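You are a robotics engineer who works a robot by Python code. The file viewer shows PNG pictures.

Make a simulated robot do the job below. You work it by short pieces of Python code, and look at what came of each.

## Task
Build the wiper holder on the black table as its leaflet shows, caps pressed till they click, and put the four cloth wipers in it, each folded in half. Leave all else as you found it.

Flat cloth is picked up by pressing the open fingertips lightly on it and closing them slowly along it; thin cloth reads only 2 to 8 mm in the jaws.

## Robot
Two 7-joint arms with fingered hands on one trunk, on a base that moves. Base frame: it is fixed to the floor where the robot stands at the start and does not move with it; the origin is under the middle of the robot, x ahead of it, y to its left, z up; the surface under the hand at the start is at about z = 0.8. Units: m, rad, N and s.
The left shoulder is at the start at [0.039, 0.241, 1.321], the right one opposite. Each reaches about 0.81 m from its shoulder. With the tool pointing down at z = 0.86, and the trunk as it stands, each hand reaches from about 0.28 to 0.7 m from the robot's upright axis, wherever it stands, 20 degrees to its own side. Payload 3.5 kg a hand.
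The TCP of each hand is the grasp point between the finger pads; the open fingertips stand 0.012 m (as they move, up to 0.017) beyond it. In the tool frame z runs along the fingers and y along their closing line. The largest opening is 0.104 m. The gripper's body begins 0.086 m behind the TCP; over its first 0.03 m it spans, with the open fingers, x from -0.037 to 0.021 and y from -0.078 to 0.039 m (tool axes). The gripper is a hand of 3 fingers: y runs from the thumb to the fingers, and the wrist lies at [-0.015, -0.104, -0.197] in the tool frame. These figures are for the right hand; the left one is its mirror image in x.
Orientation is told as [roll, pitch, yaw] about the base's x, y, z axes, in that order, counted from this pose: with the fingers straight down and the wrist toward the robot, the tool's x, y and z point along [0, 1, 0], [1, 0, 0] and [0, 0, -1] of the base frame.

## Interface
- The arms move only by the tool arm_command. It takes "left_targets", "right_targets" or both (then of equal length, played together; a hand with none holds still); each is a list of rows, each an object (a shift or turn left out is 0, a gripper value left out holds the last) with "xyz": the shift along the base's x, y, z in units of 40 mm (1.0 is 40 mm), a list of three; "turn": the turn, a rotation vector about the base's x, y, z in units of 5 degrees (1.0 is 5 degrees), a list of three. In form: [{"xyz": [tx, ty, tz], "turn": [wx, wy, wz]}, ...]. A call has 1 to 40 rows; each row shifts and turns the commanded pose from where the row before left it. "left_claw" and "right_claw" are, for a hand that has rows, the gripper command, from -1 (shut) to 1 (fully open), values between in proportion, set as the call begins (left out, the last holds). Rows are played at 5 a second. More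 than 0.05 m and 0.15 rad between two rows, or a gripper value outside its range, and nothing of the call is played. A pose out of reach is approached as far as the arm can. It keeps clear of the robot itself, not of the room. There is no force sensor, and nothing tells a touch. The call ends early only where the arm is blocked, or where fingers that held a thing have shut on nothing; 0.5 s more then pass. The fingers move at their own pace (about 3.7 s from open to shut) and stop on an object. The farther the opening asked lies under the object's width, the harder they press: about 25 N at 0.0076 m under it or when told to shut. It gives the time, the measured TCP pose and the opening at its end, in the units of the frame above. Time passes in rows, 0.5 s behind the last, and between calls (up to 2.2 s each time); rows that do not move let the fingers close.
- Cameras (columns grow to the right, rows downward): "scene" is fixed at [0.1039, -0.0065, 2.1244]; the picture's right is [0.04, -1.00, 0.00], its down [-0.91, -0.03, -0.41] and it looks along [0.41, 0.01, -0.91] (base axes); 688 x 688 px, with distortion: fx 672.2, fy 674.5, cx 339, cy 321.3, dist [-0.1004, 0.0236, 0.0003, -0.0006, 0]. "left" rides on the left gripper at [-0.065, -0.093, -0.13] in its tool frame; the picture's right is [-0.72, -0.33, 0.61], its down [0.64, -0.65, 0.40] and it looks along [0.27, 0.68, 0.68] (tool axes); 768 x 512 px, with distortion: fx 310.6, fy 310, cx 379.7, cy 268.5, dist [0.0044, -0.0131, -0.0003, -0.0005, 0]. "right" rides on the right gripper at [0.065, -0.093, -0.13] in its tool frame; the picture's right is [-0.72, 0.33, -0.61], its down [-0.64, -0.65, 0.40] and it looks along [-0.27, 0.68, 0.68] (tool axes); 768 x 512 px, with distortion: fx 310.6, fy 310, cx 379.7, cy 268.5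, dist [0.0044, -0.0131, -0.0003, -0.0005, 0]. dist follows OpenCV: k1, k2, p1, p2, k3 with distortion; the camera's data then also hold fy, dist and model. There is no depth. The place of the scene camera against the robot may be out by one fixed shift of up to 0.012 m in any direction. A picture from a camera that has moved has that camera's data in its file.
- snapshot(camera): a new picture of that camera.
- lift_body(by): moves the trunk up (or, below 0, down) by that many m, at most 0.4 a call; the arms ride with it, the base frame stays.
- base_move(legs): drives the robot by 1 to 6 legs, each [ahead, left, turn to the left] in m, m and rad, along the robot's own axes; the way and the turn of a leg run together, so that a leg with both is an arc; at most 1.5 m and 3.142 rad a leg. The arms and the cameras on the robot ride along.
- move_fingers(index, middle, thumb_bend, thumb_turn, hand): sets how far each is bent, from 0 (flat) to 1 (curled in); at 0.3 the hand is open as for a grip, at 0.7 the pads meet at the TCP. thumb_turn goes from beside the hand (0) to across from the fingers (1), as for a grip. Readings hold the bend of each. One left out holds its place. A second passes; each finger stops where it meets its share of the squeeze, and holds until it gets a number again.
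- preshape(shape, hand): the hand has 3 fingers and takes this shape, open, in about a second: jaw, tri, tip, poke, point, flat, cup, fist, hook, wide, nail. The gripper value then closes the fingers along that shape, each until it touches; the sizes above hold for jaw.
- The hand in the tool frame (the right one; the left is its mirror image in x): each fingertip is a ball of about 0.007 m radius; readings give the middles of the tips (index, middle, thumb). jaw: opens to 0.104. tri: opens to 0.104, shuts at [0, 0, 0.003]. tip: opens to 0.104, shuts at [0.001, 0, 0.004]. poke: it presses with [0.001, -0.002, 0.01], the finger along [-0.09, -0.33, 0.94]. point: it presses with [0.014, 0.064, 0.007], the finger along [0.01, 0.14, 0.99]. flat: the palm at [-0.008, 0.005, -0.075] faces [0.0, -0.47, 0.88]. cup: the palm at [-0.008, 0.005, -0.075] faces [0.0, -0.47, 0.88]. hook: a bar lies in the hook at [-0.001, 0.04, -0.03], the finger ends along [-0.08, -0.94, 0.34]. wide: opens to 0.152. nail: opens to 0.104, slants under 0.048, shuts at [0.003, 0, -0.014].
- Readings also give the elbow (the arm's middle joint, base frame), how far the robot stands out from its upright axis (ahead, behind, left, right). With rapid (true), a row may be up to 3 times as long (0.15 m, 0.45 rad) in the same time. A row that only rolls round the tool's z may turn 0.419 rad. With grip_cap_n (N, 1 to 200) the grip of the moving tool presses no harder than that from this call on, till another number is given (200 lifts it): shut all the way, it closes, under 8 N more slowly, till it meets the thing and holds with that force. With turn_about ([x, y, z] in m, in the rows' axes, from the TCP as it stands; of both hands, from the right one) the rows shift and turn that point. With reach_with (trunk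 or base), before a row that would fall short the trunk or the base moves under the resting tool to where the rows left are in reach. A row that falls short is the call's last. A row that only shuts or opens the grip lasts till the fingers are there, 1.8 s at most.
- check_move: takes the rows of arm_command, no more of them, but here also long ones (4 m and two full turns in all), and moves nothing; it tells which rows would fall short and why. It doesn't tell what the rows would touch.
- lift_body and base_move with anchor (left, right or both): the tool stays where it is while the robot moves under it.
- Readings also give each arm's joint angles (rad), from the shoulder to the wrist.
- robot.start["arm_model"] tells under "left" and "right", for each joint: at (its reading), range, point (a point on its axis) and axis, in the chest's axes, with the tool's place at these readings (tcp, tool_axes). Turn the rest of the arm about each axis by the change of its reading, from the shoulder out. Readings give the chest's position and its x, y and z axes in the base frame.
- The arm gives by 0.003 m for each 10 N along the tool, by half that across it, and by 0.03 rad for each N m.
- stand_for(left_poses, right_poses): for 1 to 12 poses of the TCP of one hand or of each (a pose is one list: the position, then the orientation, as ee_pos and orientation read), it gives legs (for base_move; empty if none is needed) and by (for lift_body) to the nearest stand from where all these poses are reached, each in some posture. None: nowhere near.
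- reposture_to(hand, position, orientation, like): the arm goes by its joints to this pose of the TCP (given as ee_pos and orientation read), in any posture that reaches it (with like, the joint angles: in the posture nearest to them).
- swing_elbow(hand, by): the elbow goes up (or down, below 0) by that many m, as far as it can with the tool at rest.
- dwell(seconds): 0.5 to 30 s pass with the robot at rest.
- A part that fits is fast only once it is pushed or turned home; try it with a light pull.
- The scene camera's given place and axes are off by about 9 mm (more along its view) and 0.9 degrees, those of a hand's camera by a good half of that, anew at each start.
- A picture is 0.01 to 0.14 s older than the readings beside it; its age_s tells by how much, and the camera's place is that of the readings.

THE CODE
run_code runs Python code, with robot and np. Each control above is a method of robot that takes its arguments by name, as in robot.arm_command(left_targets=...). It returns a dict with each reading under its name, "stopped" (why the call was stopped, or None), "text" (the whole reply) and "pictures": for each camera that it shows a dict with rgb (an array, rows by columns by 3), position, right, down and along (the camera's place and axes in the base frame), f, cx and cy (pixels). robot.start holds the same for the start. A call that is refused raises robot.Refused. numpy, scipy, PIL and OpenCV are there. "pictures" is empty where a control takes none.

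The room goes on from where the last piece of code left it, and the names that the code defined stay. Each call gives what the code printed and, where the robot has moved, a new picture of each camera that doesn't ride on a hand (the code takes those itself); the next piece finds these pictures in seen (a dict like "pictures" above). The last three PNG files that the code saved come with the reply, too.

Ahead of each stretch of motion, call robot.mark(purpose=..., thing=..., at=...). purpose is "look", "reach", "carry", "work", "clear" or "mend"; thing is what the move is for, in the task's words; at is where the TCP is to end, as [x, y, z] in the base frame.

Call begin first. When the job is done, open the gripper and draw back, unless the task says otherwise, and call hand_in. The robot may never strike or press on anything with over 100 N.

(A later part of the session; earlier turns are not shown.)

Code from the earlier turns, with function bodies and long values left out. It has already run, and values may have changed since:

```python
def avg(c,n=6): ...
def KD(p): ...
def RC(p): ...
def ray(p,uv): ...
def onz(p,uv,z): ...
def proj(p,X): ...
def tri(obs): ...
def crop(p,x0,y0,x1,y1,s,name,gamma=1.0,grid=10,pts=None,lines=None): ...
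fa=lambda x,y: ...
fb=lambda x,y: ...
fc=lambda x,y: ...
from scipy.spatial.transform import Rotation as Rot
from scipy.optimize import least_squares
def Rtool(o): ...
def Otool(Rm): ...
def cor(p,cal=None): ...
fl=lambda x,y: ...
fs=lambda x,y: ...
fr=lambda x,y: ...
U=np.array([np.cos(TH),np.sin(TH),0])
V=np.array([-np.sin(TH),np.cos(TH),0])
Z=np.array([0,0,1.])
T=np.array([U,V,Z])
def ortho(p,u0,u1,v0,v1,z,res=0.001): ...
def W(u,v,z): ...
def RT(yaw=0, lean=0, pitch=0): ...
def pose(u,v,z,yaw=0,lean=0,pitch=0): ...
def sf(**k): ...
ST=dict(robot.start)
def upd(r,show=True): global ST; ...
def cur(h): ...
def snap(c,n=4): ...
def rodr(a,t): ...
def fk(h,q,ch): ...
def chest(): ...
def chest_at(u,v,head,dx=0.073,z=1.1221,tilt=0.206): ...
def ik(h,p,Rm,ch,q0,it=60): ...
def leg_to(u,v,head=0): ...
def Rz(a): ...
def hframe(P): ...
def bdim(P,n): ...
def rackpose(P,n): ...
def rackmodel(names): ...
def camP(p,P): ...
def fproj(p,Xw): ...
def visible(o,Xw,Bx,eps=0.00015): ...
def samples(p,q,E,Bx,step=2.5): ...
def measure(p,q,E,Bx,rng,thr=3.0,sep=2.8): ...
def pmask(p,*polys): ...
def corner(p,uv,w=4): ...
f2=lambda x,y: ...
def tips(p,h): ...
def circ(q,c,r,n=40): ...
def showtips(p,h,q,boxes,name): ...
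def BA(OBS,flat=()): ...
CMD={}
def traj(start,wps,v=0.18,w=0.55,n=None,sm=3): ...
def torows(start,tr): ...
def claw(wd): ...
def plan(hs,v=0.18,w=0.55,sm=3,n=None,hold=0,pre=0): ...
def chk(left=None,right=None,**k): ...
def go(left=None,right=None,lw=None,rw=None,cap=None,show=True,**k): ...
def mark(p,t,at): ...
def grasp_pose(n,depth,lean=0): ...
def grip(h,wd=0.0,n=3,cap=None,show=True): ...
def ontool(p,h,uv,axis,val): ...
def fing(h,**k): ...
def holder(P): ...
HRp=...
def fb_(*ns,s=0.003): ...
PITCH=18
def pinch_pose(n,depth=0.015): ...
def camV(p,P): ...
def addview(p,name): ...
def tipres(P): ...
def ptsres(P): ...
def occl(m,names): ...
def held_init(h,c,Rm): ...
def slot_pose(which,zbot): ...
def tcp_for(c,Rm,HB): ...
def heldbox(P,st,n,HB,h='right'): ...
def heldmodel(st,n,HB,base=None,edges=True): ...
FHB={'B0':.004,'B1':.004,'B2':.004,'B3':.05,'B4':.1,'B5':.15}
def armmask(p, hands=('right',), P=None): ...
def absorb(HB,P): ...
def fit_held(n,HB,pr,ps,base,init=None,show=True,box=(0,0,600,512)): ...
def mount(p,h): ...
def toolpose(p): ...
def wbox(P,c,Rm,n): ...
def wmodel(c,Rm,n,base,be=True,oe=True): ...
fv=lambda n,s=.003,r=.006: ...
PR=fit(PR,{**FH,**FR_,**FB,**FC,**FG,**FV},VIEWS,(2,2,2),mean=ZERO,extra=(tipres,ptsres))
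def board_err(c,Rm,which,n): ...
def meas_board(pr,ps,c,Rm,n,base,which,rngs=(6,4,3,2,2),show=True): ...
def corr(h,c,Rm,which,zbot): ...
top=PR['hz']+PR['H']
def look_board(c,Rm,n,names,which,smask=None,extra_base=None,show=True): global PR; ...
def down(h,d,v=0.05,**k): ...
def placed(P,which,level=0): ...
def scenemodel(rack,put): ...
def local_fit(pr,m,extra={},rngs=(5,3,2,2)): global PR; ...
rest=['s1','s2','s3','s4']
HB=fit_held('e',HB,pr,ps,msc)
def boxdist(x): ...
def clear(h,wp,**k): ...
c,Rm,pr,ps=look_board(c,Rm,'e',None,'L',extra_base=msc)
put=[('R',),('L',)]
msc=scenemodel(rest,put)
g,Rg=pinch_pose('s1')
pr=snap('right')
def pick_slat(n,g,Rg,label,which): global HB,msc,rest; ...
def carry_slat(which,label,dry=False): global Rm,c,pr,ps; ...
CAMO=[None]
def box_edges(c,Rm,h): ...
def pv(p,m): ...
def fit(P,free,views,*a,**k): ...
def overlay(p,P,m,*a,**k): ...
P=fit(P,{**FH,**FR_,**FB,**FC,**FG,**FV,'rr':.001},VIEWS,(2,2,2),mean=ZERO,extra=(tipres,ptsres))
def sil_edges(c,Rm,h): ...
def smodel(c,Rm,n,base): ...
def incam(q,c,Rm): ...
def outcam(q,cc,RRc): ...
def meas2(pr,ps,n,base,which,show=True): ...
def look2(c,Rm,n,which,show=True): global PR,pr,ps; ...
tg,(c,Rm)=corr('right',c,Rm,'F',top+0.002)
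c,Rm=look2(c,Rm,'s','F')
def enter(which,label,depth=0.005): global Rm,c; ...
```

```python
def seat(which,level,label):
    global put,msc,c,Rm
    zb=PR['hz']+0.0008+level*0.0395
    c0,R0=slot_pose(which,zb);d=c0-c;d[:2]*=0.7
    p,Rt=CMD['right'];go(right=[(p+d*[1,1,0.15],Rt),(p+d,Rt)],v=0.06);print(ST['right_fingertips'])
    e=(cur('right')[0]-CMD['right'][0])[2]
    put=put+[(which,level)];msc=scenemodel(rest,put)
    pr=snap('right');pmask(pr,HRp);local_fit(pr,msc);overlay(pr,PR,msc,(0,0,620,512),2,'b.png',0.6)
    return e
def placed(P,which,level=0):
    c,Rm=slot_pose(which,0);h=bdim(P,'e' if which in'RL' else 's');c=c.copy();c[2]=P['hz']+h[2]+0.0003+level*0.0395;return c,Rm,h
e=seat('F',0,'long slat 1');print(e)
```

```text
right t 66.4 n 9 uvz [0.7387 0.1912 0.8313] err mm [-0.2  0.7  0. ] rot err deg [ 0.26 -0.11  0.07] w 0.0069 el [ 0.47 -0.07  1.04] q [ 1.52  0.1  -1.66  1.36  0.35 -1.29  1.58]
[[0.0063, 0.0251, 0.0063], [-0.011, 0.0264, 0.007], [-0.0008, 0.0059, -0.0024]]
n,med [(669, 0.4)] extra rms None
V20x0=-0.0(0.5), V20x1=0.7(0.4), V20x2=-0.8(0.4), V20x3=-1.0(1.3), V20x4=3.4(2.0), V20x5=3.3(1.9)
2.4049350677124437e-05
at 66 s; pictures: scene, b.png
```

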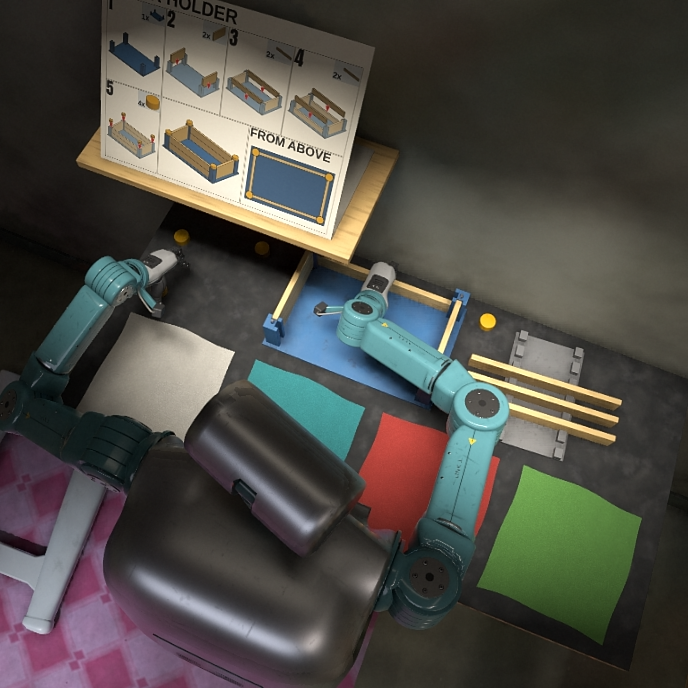

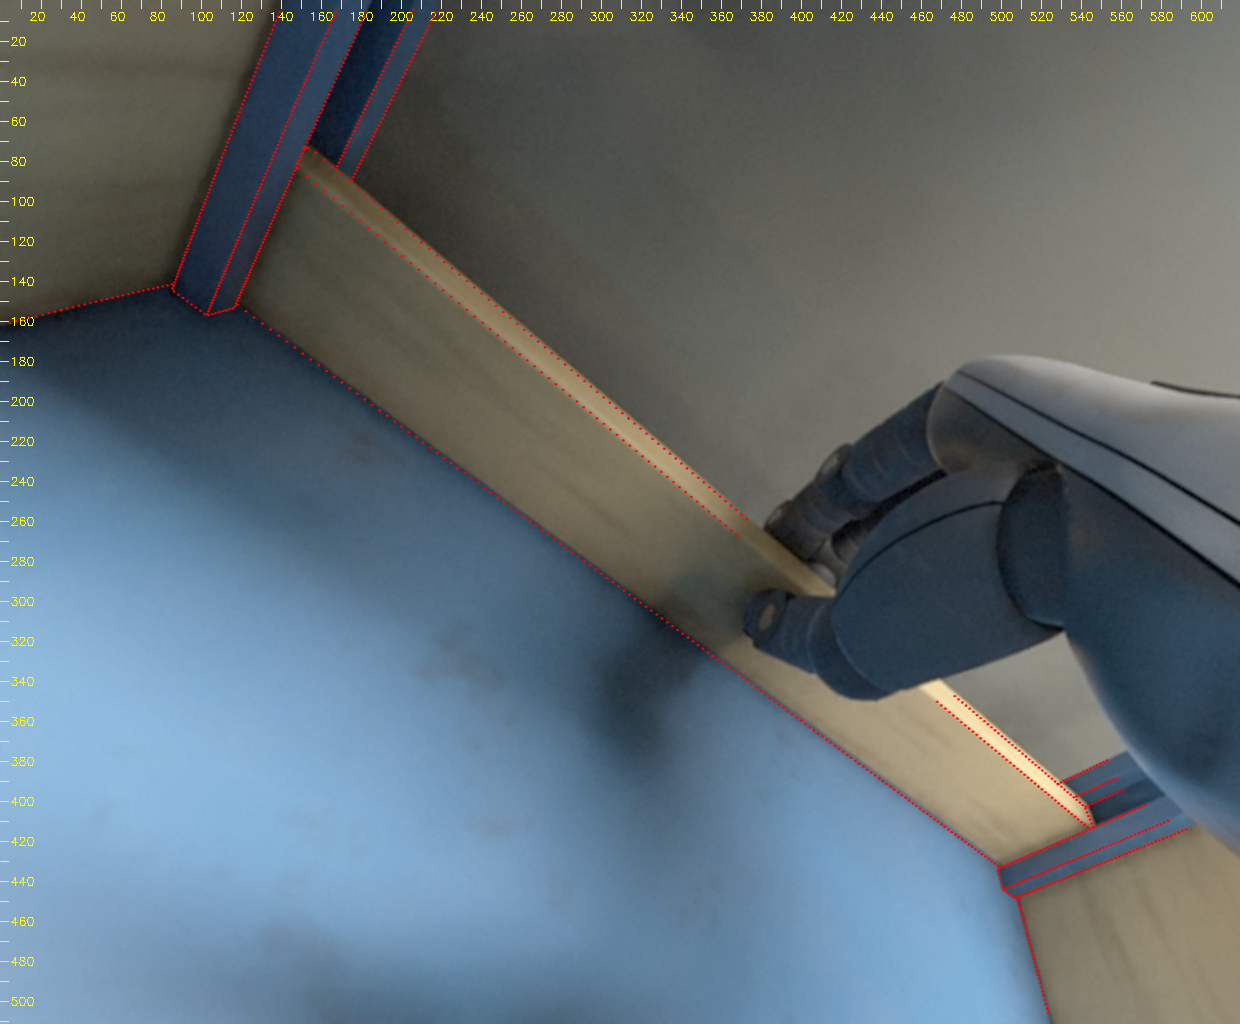

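```python
def to_slat(n,label,prev):
    global g,Rg
    p,Rt=CMD['right'];mark('clear',prev,p+Z*0.04)
    fing('right',index=0.5,middle=0.5,thumb_bend=0.71)
    g,Rg=pinch_pose(n);t=T@p;tg=T@g
    wp=[(p+Z*0.035,Rt,0.1),(W(t[0]*.8+tg[0]*.2,t[1]-0.07,.928),Rt),(W(t[0]*.25+tg[0]*.75,-.06,.928),Rg),(g+Z*0.06,Rg),(g+Z*0.024,Rg,0.1)]
    clear('right',wp)
    mark('reach',label,g)
    go(right=wp);print(ST['right_fingertips'],ST['right_bend'])
    pr=snap('right');pmask(pr,HRp)
    e=local_fit(pr,msc,fb_(n,s=0.0005));overlay(pr,PR,msc,(0,0,620,512),2,'a.png',0.6)
    g2,_=pinch_pose(n);print(T@(g2-e),T@g);g=g2-e+V*0.001
to_slat('s2','long slat 2','long slat 1')
```

```text
right t 67.5 bend [0.5, 0.5, 0.72, 1.0] tips [[0.0061, 0.033, 0.0044], [-0.0114, 0.0332, 0.0045], [-0.0059, -0.0061, 0.0024]] w 0.0254 uvz [0.7386 0.1912 0.8313] None
right shelf clearance 0.077 at 4 wall 0.027 ik 0.0001 wrist end [ 0.4187 -0.2279  1.0107] q [ 1.51  1.59 -1.73  2.23  0.35 -0.6   1.24]
right t 71.6 n 19 uvz [ 0.5763 -0.2006  0.8549] err mm [-1.3  0.9 -0.4] rot err deg [ 0.29 -0.2  -0.23] w 0.0244 el [ 0.2  -0.37  1.11] q [ 1.43  1.59 -1.66  2.23  0.33 -0.6   1.27]
[[0.0061, 0.033, 0.0044], [-0.0114, 0.0332, 0.0045], [-0.0045, -0.0042, 0.0007]] [0.5, 0.5, 0.71, 1.0]
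n,med [(1024, 0.38)] extra rms None
V21x0=-0.1(0.2), V21x1=-0.2(0.4), V21x2=1.3(0.3), V21x3=-1.2(1.0), V21x4=-0.3(1.1), V21x5=-0.6(1.0), s2du=-0.5(0.2), s2dv=-0.4(0.1), s2roll=-36.2(8.4)
[ 0.5763 -0.2016  0.83  ] [ 0.5775 -0.2015  0.8313]
at 72 s; pictures: scene, a.png
```

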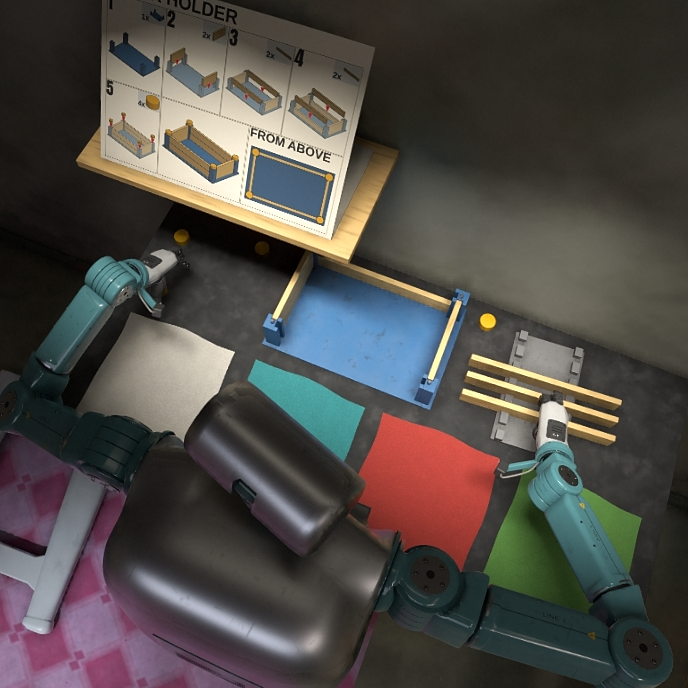

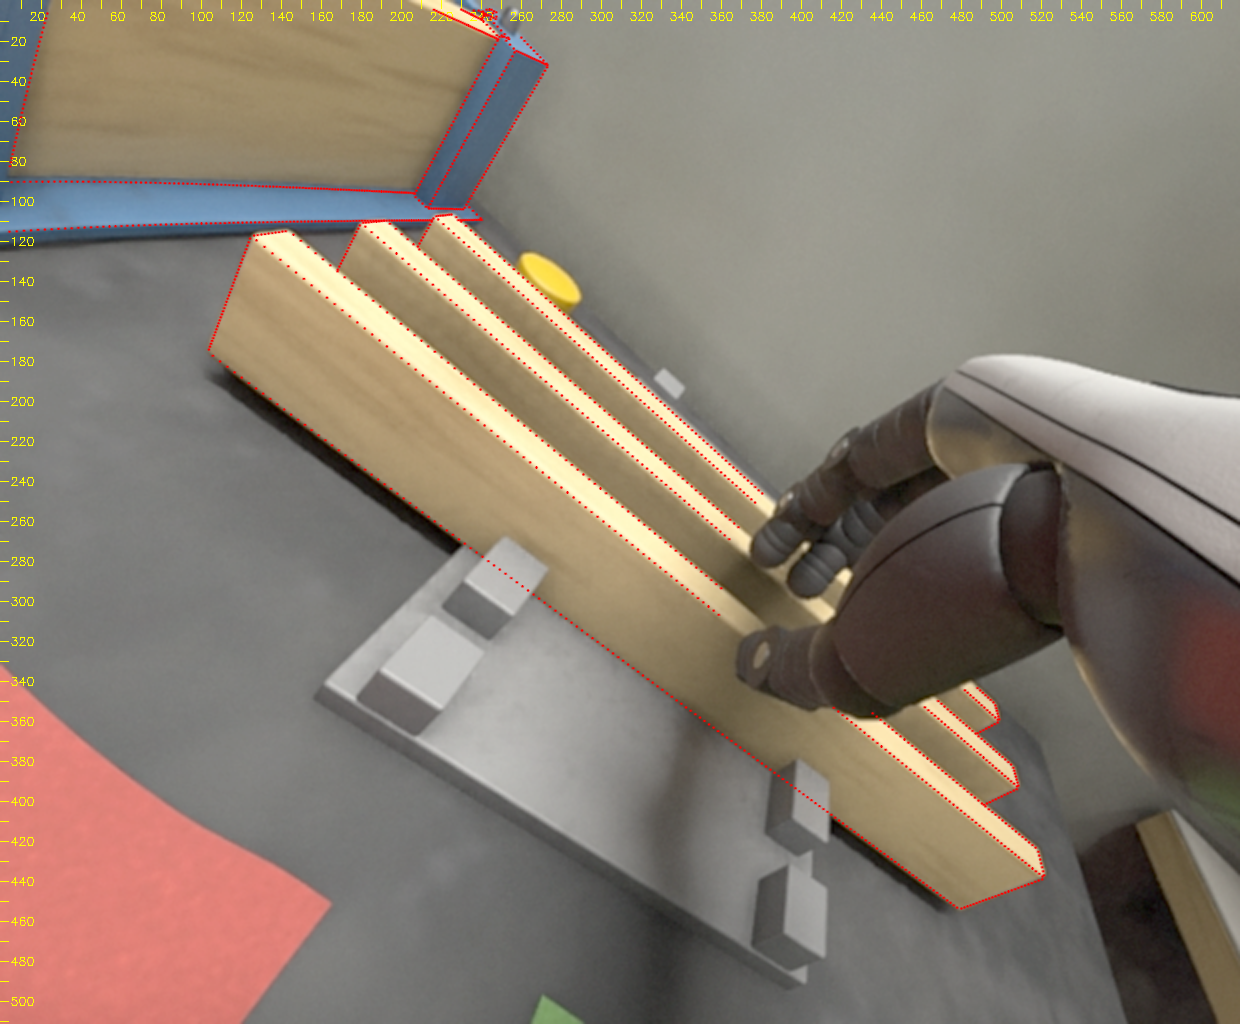

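```python
pick_slat('s2',g+U*0.001,Rg,'long slat 2','N')
carry_slat('N','long slat 2',True)
```

```text
right t 73.0 n 5 uvz [ 0.577  -0.2001  0.8294] err mm [-0.4  0.5 -0.6] rot err deg [ 0.18 -0.21 -0.26] w 0.0244 el [ 0.21 -0.37  1.1 ] q [ 1.38  1.56 -1.69  2.19  0.18 -0.58  1.39]
right t 74.1 bend [0.55, 0.55, 0.77, 1.0] tips [[0.0071, 0.0265, 0.0048], [-0.0106, 0.0252, 0.0059], [0.0021, 0.0058, -0.0035]] w 0.0069 uvz [ 0.5773 -0.2004  0.8296] None
right t 76.0 n 7 uvz [ 0.5761 -0.1995  0.9376] err mm [-1.2  1.1 -0.4] rot err deg [ 0.22 -0.09 -0.07] w 0.0076 el [ 0.18 -0.37  1.12] q [ 1.6   1.67 -1.5   2.31  0.8  -0.74  0.92]
[[0.0061, 0.0233, 0.0051], [-0.0117, 0.025, 0.0059], [-0.0018, 0.0037, -0.0013]] [0.57, 0.56, 0.77, 1.0]
n,med [(251, 0.42)] extra rms None
B0=-4.7(1.2), B1=-6.3(1.0), B2=2.5(0.9), B3=16.8(5.3), B4=72.9(21.5), B5=189.5(8.7)
n,med [(255, 0.37), (112, 1.45)] extra rms None
B0=-5.4(0.5), B1=-7.3(0.4), B2=3.1(0.4), B3=24.3(3.3), B4=57.2(13.2), B5=198.4(4.6)
(array([-0.0076,  0.0098,  0.0028]), array([[ 0.2   ,  0.9797, -0.0155],
       [ 0.912 , -0.1803,  0.3684],
       [ 0.3581, -0.0878, -0.9296]]))
right shelf clearance 0.139 at 12 wall 0.189 ik 0.0101 wrist end [0.3772 0.2204 1.0559] q [ 1.82 -0.03 -1.82  2.04  0.7  -2.    2.17]
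20 rows; ['right hand would fall short: row 5, 6, 7, 8, 9 (row 5: joint 4 at its end (1 is at the shoulder); short by 0.021 m and 0.017 rad; another posture of the arm reaches the last pose; with reach_with the robot looks for a place from which the rows are in reach)']
at 76 s; pictures: scene, a.png, b.png
```

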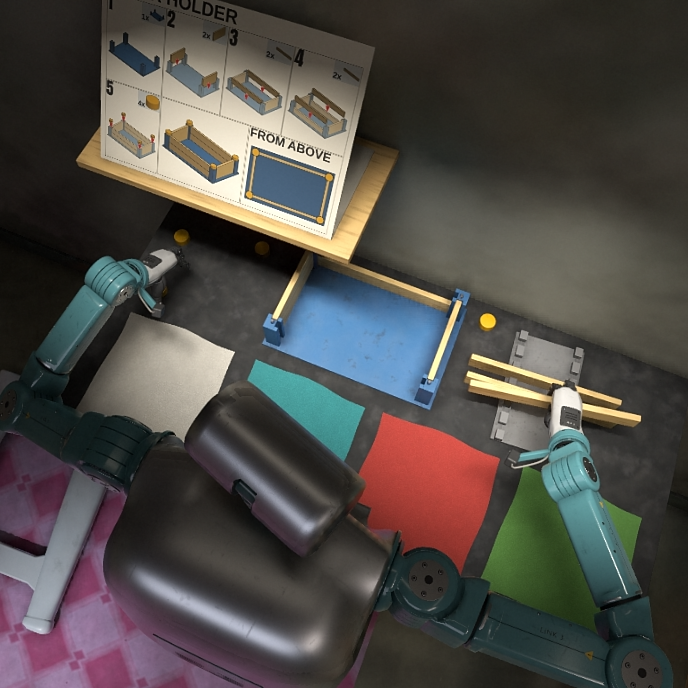

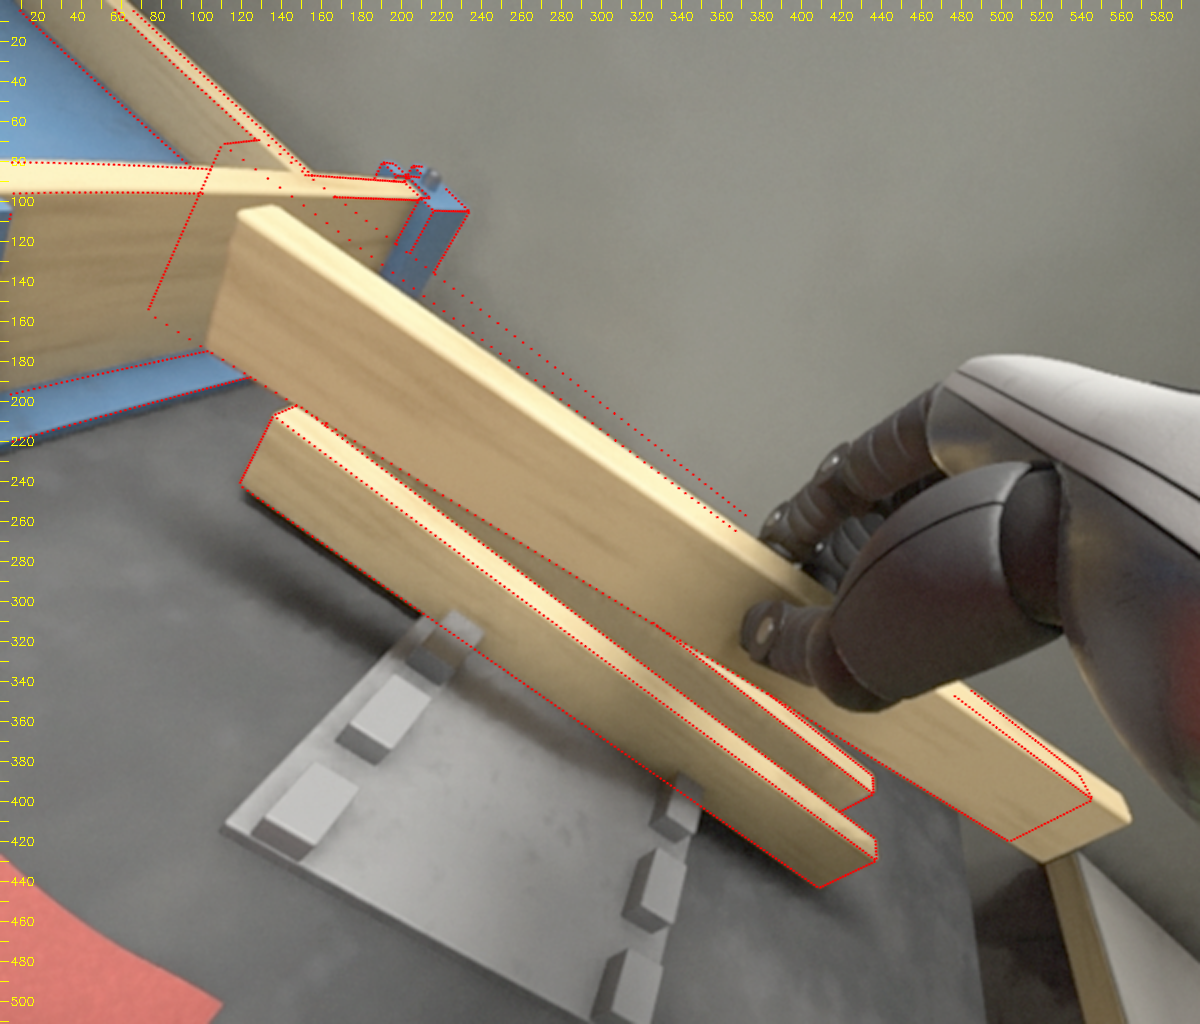

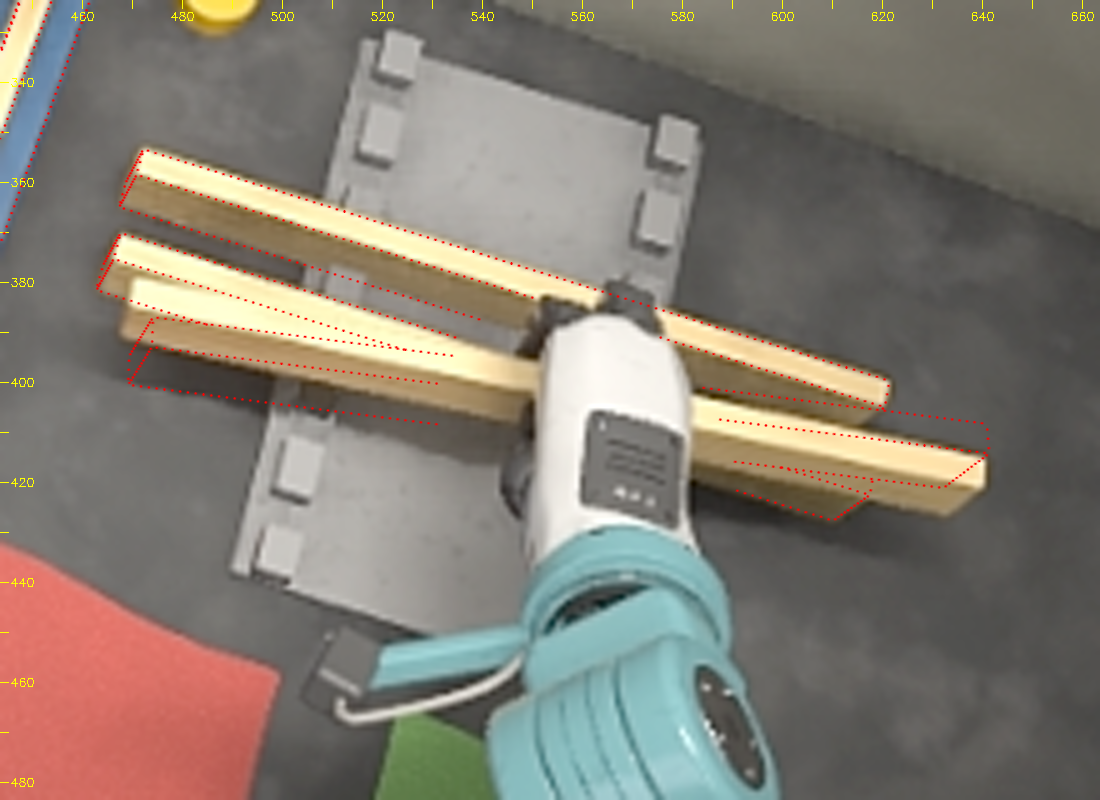

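```python
def init_corners(pr,n,cs):
    global HB
    q=camV(pr,PR);h=bdim(PR,n)
    def f(x):
        P={**PR,**{'B'+str(k):x[k] for k in range(6)}};c,Rm,_=heldbox(P,pr['st'],n,HB)
        return np.r_[(fproj(q,np.array([c+Rm@(h*np.array(s)) for s in cs]))[0]-np.array(list(cs.values()))).ravel()/1.5,x[:3]/0.003,x[4]/0.1]
    s=least_squares(f,np.zeros(6),x_scale=[.001]*3+[.01]*3);print(s.x,np.round(s.fun,1));HB=absorb(HB,{'B'+str(k):s.x[k] for k in range(6)})
HB=(np.array([-0.0012,0.0144,0.0092]),RT(0,0,PITCH).T@T.T)
pr=snap('right');pmask(pr,HRp);ps=snap('scene')
init_corners(pr,'s',{(-1,1,1):(118,106),(1,1,1):(137,102),(-1,1,-1):(103,174),(-1,-1,1):(566,409),(-1,-1,-1):(521,431)})
HB=fit_held('s',HB,pr,ps,msc,init=[0]);print(HB,np.degrees(Rot.from_matrix(T@cur('right')[1]@HB[1]).as_rotvec()))
```

```text
[-0.0005  0.0003 -0.0019 -0.1029 -0.0295  0.051 ] [-0.1 -0.4  0.3  0.4 -0.2 -0.   0.1  0.3  0.  -0.4 -0.2  0.1 -0.6 -0.3]
n,med [(404, 0.2)] extra rms None
B0=-1.5(0.5), B1=-1.8(1.0), B2=0.7(0.3), B3=12.5(5.0), B4=-25.8(10.4), B5=11.9(6.9)
n,med [(406, 0.29), (128, 0.19)] extra rms None
B0=-2.1(0.2), B1=-2.9(0.4), B2=1.0(0.2), B3=17.9(2.3), B4=-33.1(7.9), B5=19.3(3.0)
(array([-0.0038,  0.0118,  0.009 ]), array([[ 0.0746,  0.9938,  0.082 ],
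       [ 0.9647, -0.0928,  0.2465],
       [ 0.2526,  0.0607, -0.9657]])) [-4.4992 -3.7756  8.1184]
at 76 s; pictures: a.png, b.png
```

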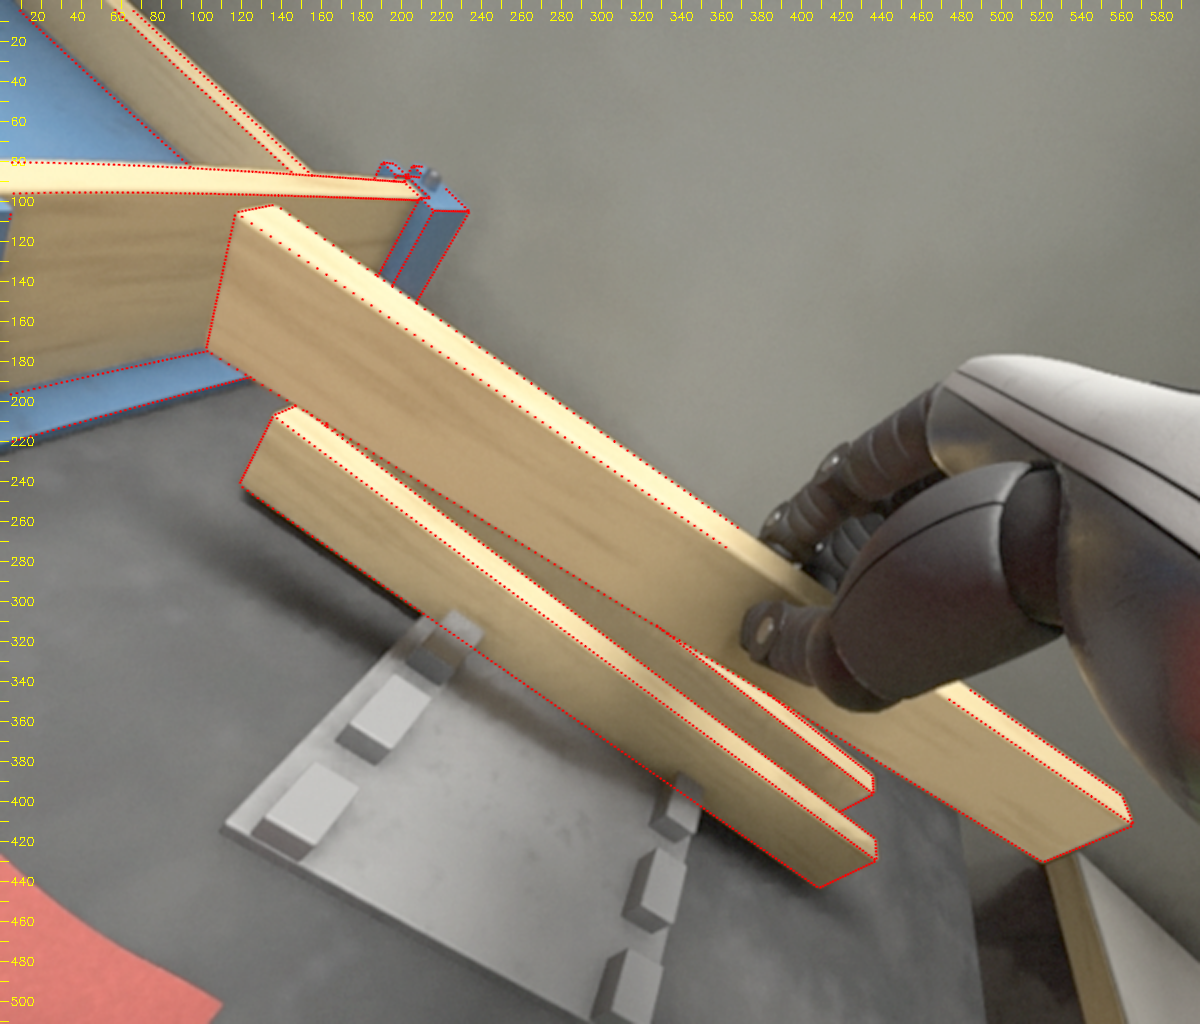

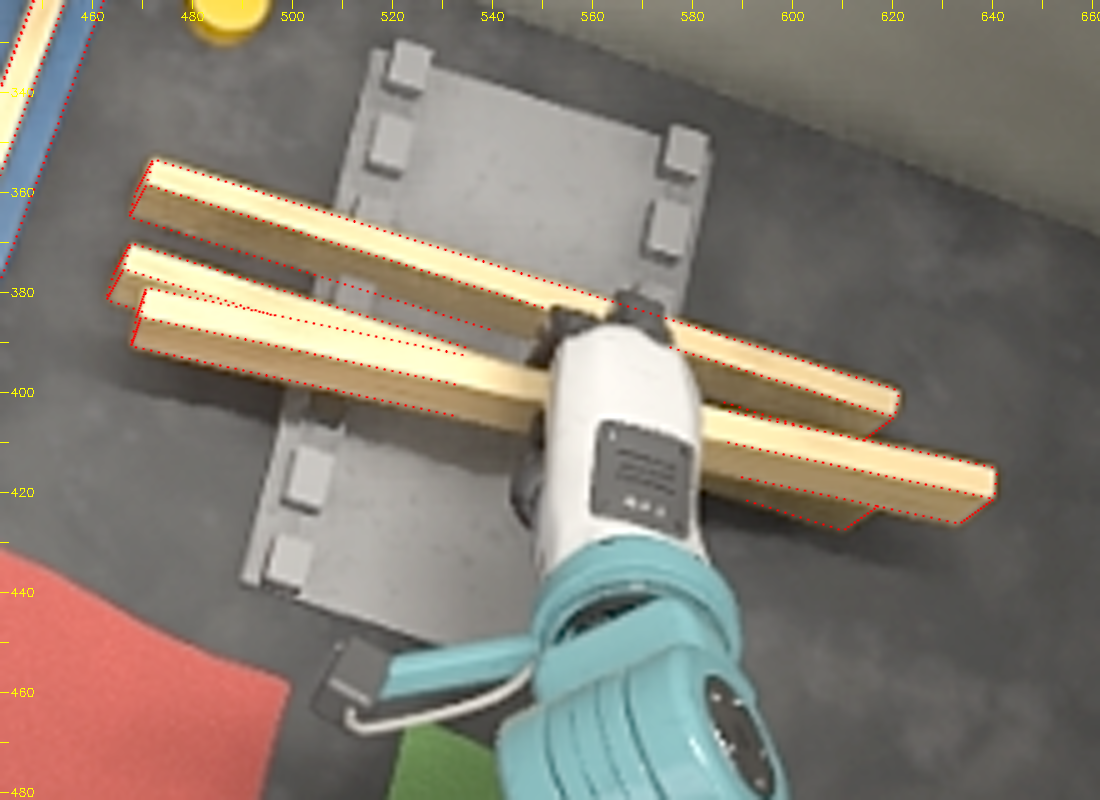

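```python
def near_path(um=0.61):
    p1,R1_=tcp_for(*slot_pose('N',top+0.005),HB);p,Rt=CMD['right'];t=T@p;t1=T@p1
    return [(W(max(um,t[0])-0.005,t[1]+0.03,t1[2]+0.032),R1_,0.1),(W(um+.01,-0.04,t1[2]+0.03),R1_),(W(um-0.025,0.11,t1[2]+0.026),R1_),(p1+Z*0.02,R1_),(p1,R1_,0.05)]
wp=near_path();p1,R1_=wp[-1][:2]
clear('right',wp,v=0.16);chk(right=wp,v=0.16);chk(right=wp+[(p1-Z*0.087,R1_)],v=0.16)
print(robot.stand_for(right_poses=[list(np.r_[p1,Otool(R1_)]),list(np.r_[p1-Z*.087,Otool(R1_)])])['text'])
```

```text
right shelf clearance 0.129 at 14 wall 0.146 ik 0.0001 wrist end [0.3895 0.1767 1.0814] q [ 1.61  0.16 -1.58  2.17  0.55 -1.94  1.9 ]
19 rows; ['every row is in reach']
21 rows; ['every row is in reach']
legs: []
by: 0.0
at 76 s; pictures: scene
```

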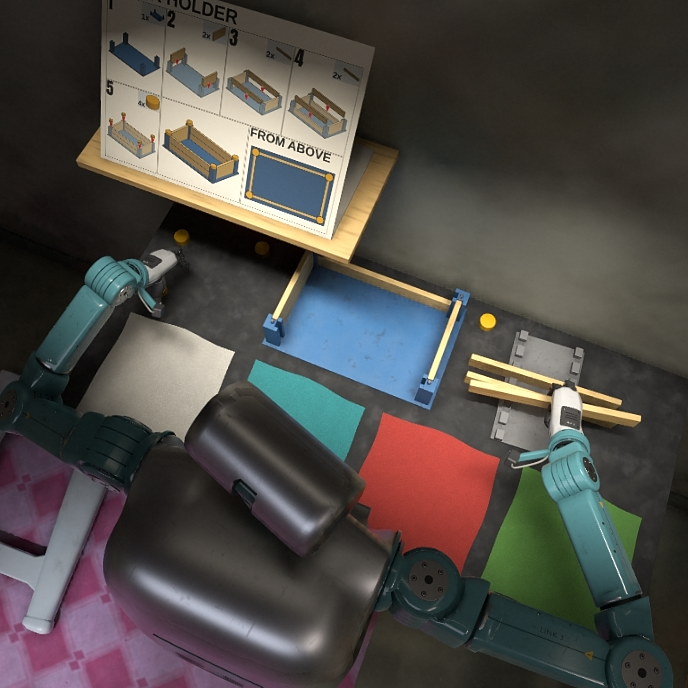

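```python
wp[-1]=(p1+Z*0.003,R1_,0.05)
mark('carry','long slat 2',wp[-1][0])
go(right=wp,v=0.15);print(ST['right_fingertips'])
c,Rm,_=heldbox(PR,ST,'s',HB)
c,Rm=look2(c,Rm,'s','N')
```

```text
right t 80.3 n 19 uvz [0.5408 0.1948 0.9206] err mm [-0.4  0.6 -0.3] rot err deg [ 0.01 -0.06 -0.06] w 0.0076 el [ 0.48 -0.09  1.11] q [ 1.75  0.16 -1.68  2.17  0.65 -1.87  2.02]
[[0.006, 0.0288, 0.0048], [-0.012, 0.023, 0.0064], [0.0064, 0.0084, -0.0041]]
n,med [(838, 0.37)] extra rms None
V22x0=0.2(0.3), V22x1=1.0(0.3), V22x2=-0.3(0.2), V22x3=0.2(0.7), V22x4=1.8(1.1), V22x5=1.1(0.6)
hand+prior bottom ends [across, along, above top] mm [array([0.33, 0.92, 5.48]), array([0.9 , 0.93, 7.48])] rot deg (about across, along, z) [-0.37 -0.06  0.1 ]
joint free bottom ends [across, along, above top] mm [array([-1.84, -0.49,  7.07]), array([ 3.03, -0.45,  6.67])] rot deg (about across, along, z) [ 0.09 -1.51  0.89]
n,med [(114, 0.9), (65, 1.06)] extra rms None
B0=1.2(0.2), B1=-0.6(0.4), B2=-0.7(0.2), B3=-6.3(2.4), B4=-5.2(12.2), B5=1.6(2.9)
joint+prior bottom ends [across, along, above top] mm [array([0.38, 0.94, 5.44]), array([0.9 , 0.95, 7.49])] rot deg (about across, along, z) [-0.37 -0.25  0.1 ]
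at 80 s; pictures: scene, a.png, b.png
```

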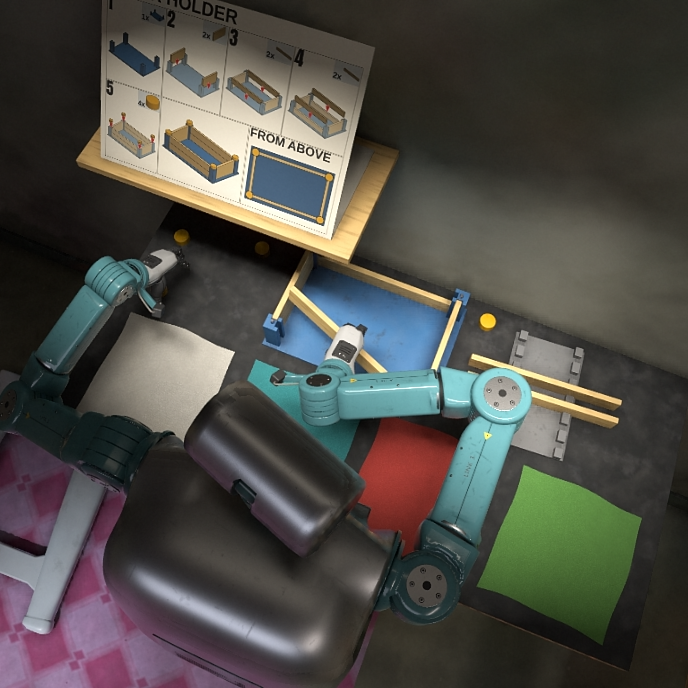

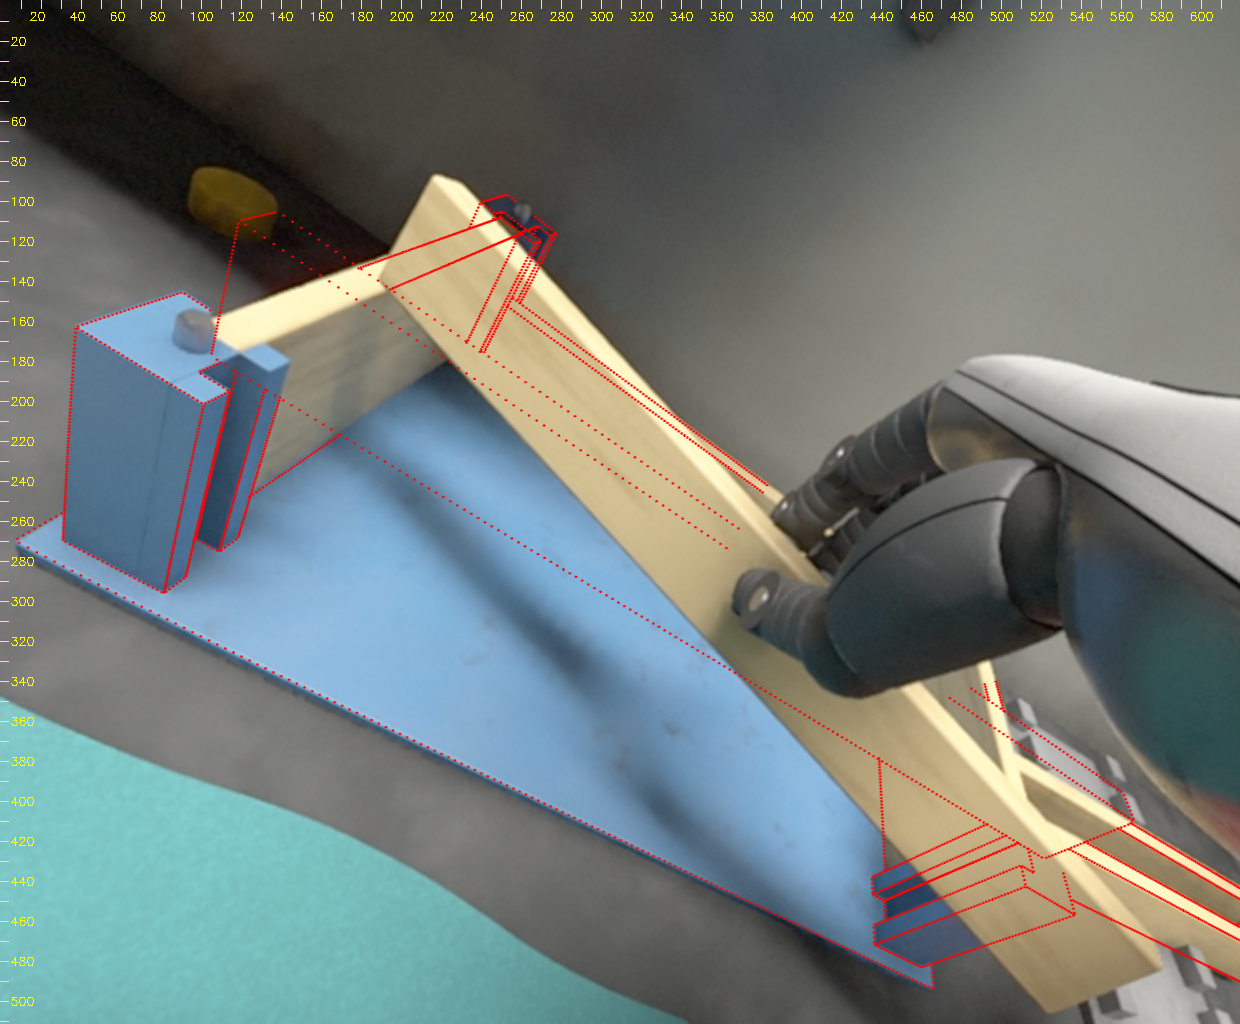

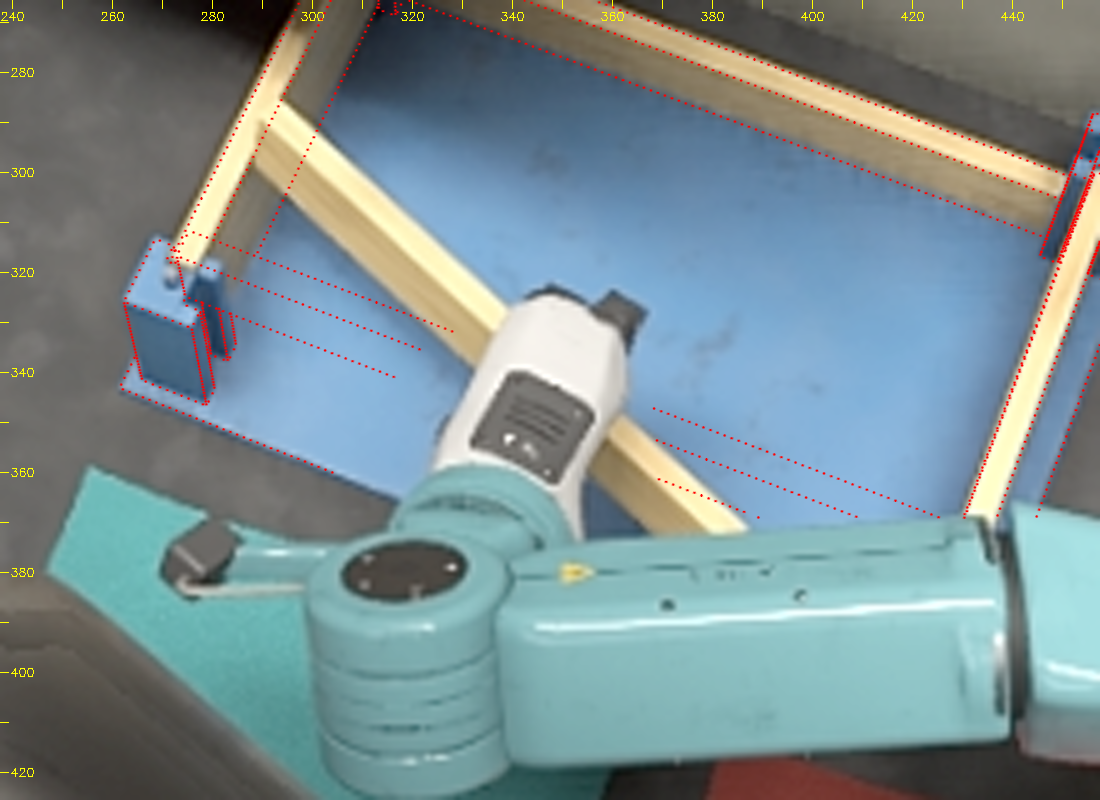

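```python
HBold=HB
HB=(HB[0],HB[1]@Rz(np.radians(-24)))
init_corners(pr,'s',{(-1,1,1):(216,86),(1,1,1):(229,89),(-1,1,-1):(187,140),(-1,-1,1):(581,484),(-1,-1,-1):(525,507)})
HB=fit_held('s',HB,pr,ps,msc,init=[0],box=(0,0,620,512));print(HB,np.degrees(Rot.from_matrix(T@cur('right')[1]@HB[1]).as_rotvec()))
c,Rm,hh=heldbox(PR,ST,'s',HB);board_err(c,Rm,'N','s')
for s in[(1,1,-1),(-1,1,-1),(1,-1,-1),(0,0,1)]:print(T@(c+Rm@(hh*s)))
print(ST['right_bend'],ST['right_fingertips']);Rt=cur('right')[1]
print([(np.round(Rm.T@(cur('right')[0]+Rt@t-c),4)) for t in np.array(ST['right_fingertips'])])
crop(pr,150,60,290,200,7,'c.png',0.8)
```

```text
[0.0014 0.0017 0.0019 0.0375 0.1167 0.0769] [-0.4 -0.3  1.   1.  -0.8 -0.4  0.5  0.9 -0.4 -1.   0.5  0.6  0.6  1.2]
n,med [(415, 0.45)] extra rms None
B0=0.5(0.2), B1=3.6(1.4), B2=-0.3(0.1), B3=-13.1(4.5), B4=-12.3(12.1), B5=-30.2(9.3)
n,med [(413, 0.43), (85, 0.06)] extra rms None
B0=0.7(0.1), B1=4.7(0.5), B2=-0.4(0.1), B3=-15.9(2.0), B4=-2.8(9.3), B5=-37.1(3.6)
(array([0.0017, 0.0158, 0.0088]), array([[-0.3037,  0.9524,  0.027 ],
       [ 0.8973,  0.2763,  0.3443],
       [ 0.3205,  0.1288, -0.9385]])) [  2.4868   6.1333 -21.6122]
bottom ends [across, along, above top] mm [array([59.93, -4.24, 12.98]), array([-56.17,  18.18,   5.98])] rot deg (about across, along, z) [  2.49   6.13 -21.7 ]
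[0.6198 0.3399 0.8996]
[0.6089 0.3443 0.901 ]
[0.5041 0.0494 0.8926]
[0.5602 0.1944 0.9355]
[0.53, 0.57, 0.77, 1.0] [[0.006, 0.0288, 0.0048], [-0.012, 0.023, 0.0064], [0.0064, 0.0084, -0.0041]]
[array([0.0091, 0.0071, 0.0084]), array([ 0.0099, -0.0114,  0.0044]), array([-0.0122,  0.0007,  0.0097])]
at 80 s; pictures: a.png, b.png, c.png
```

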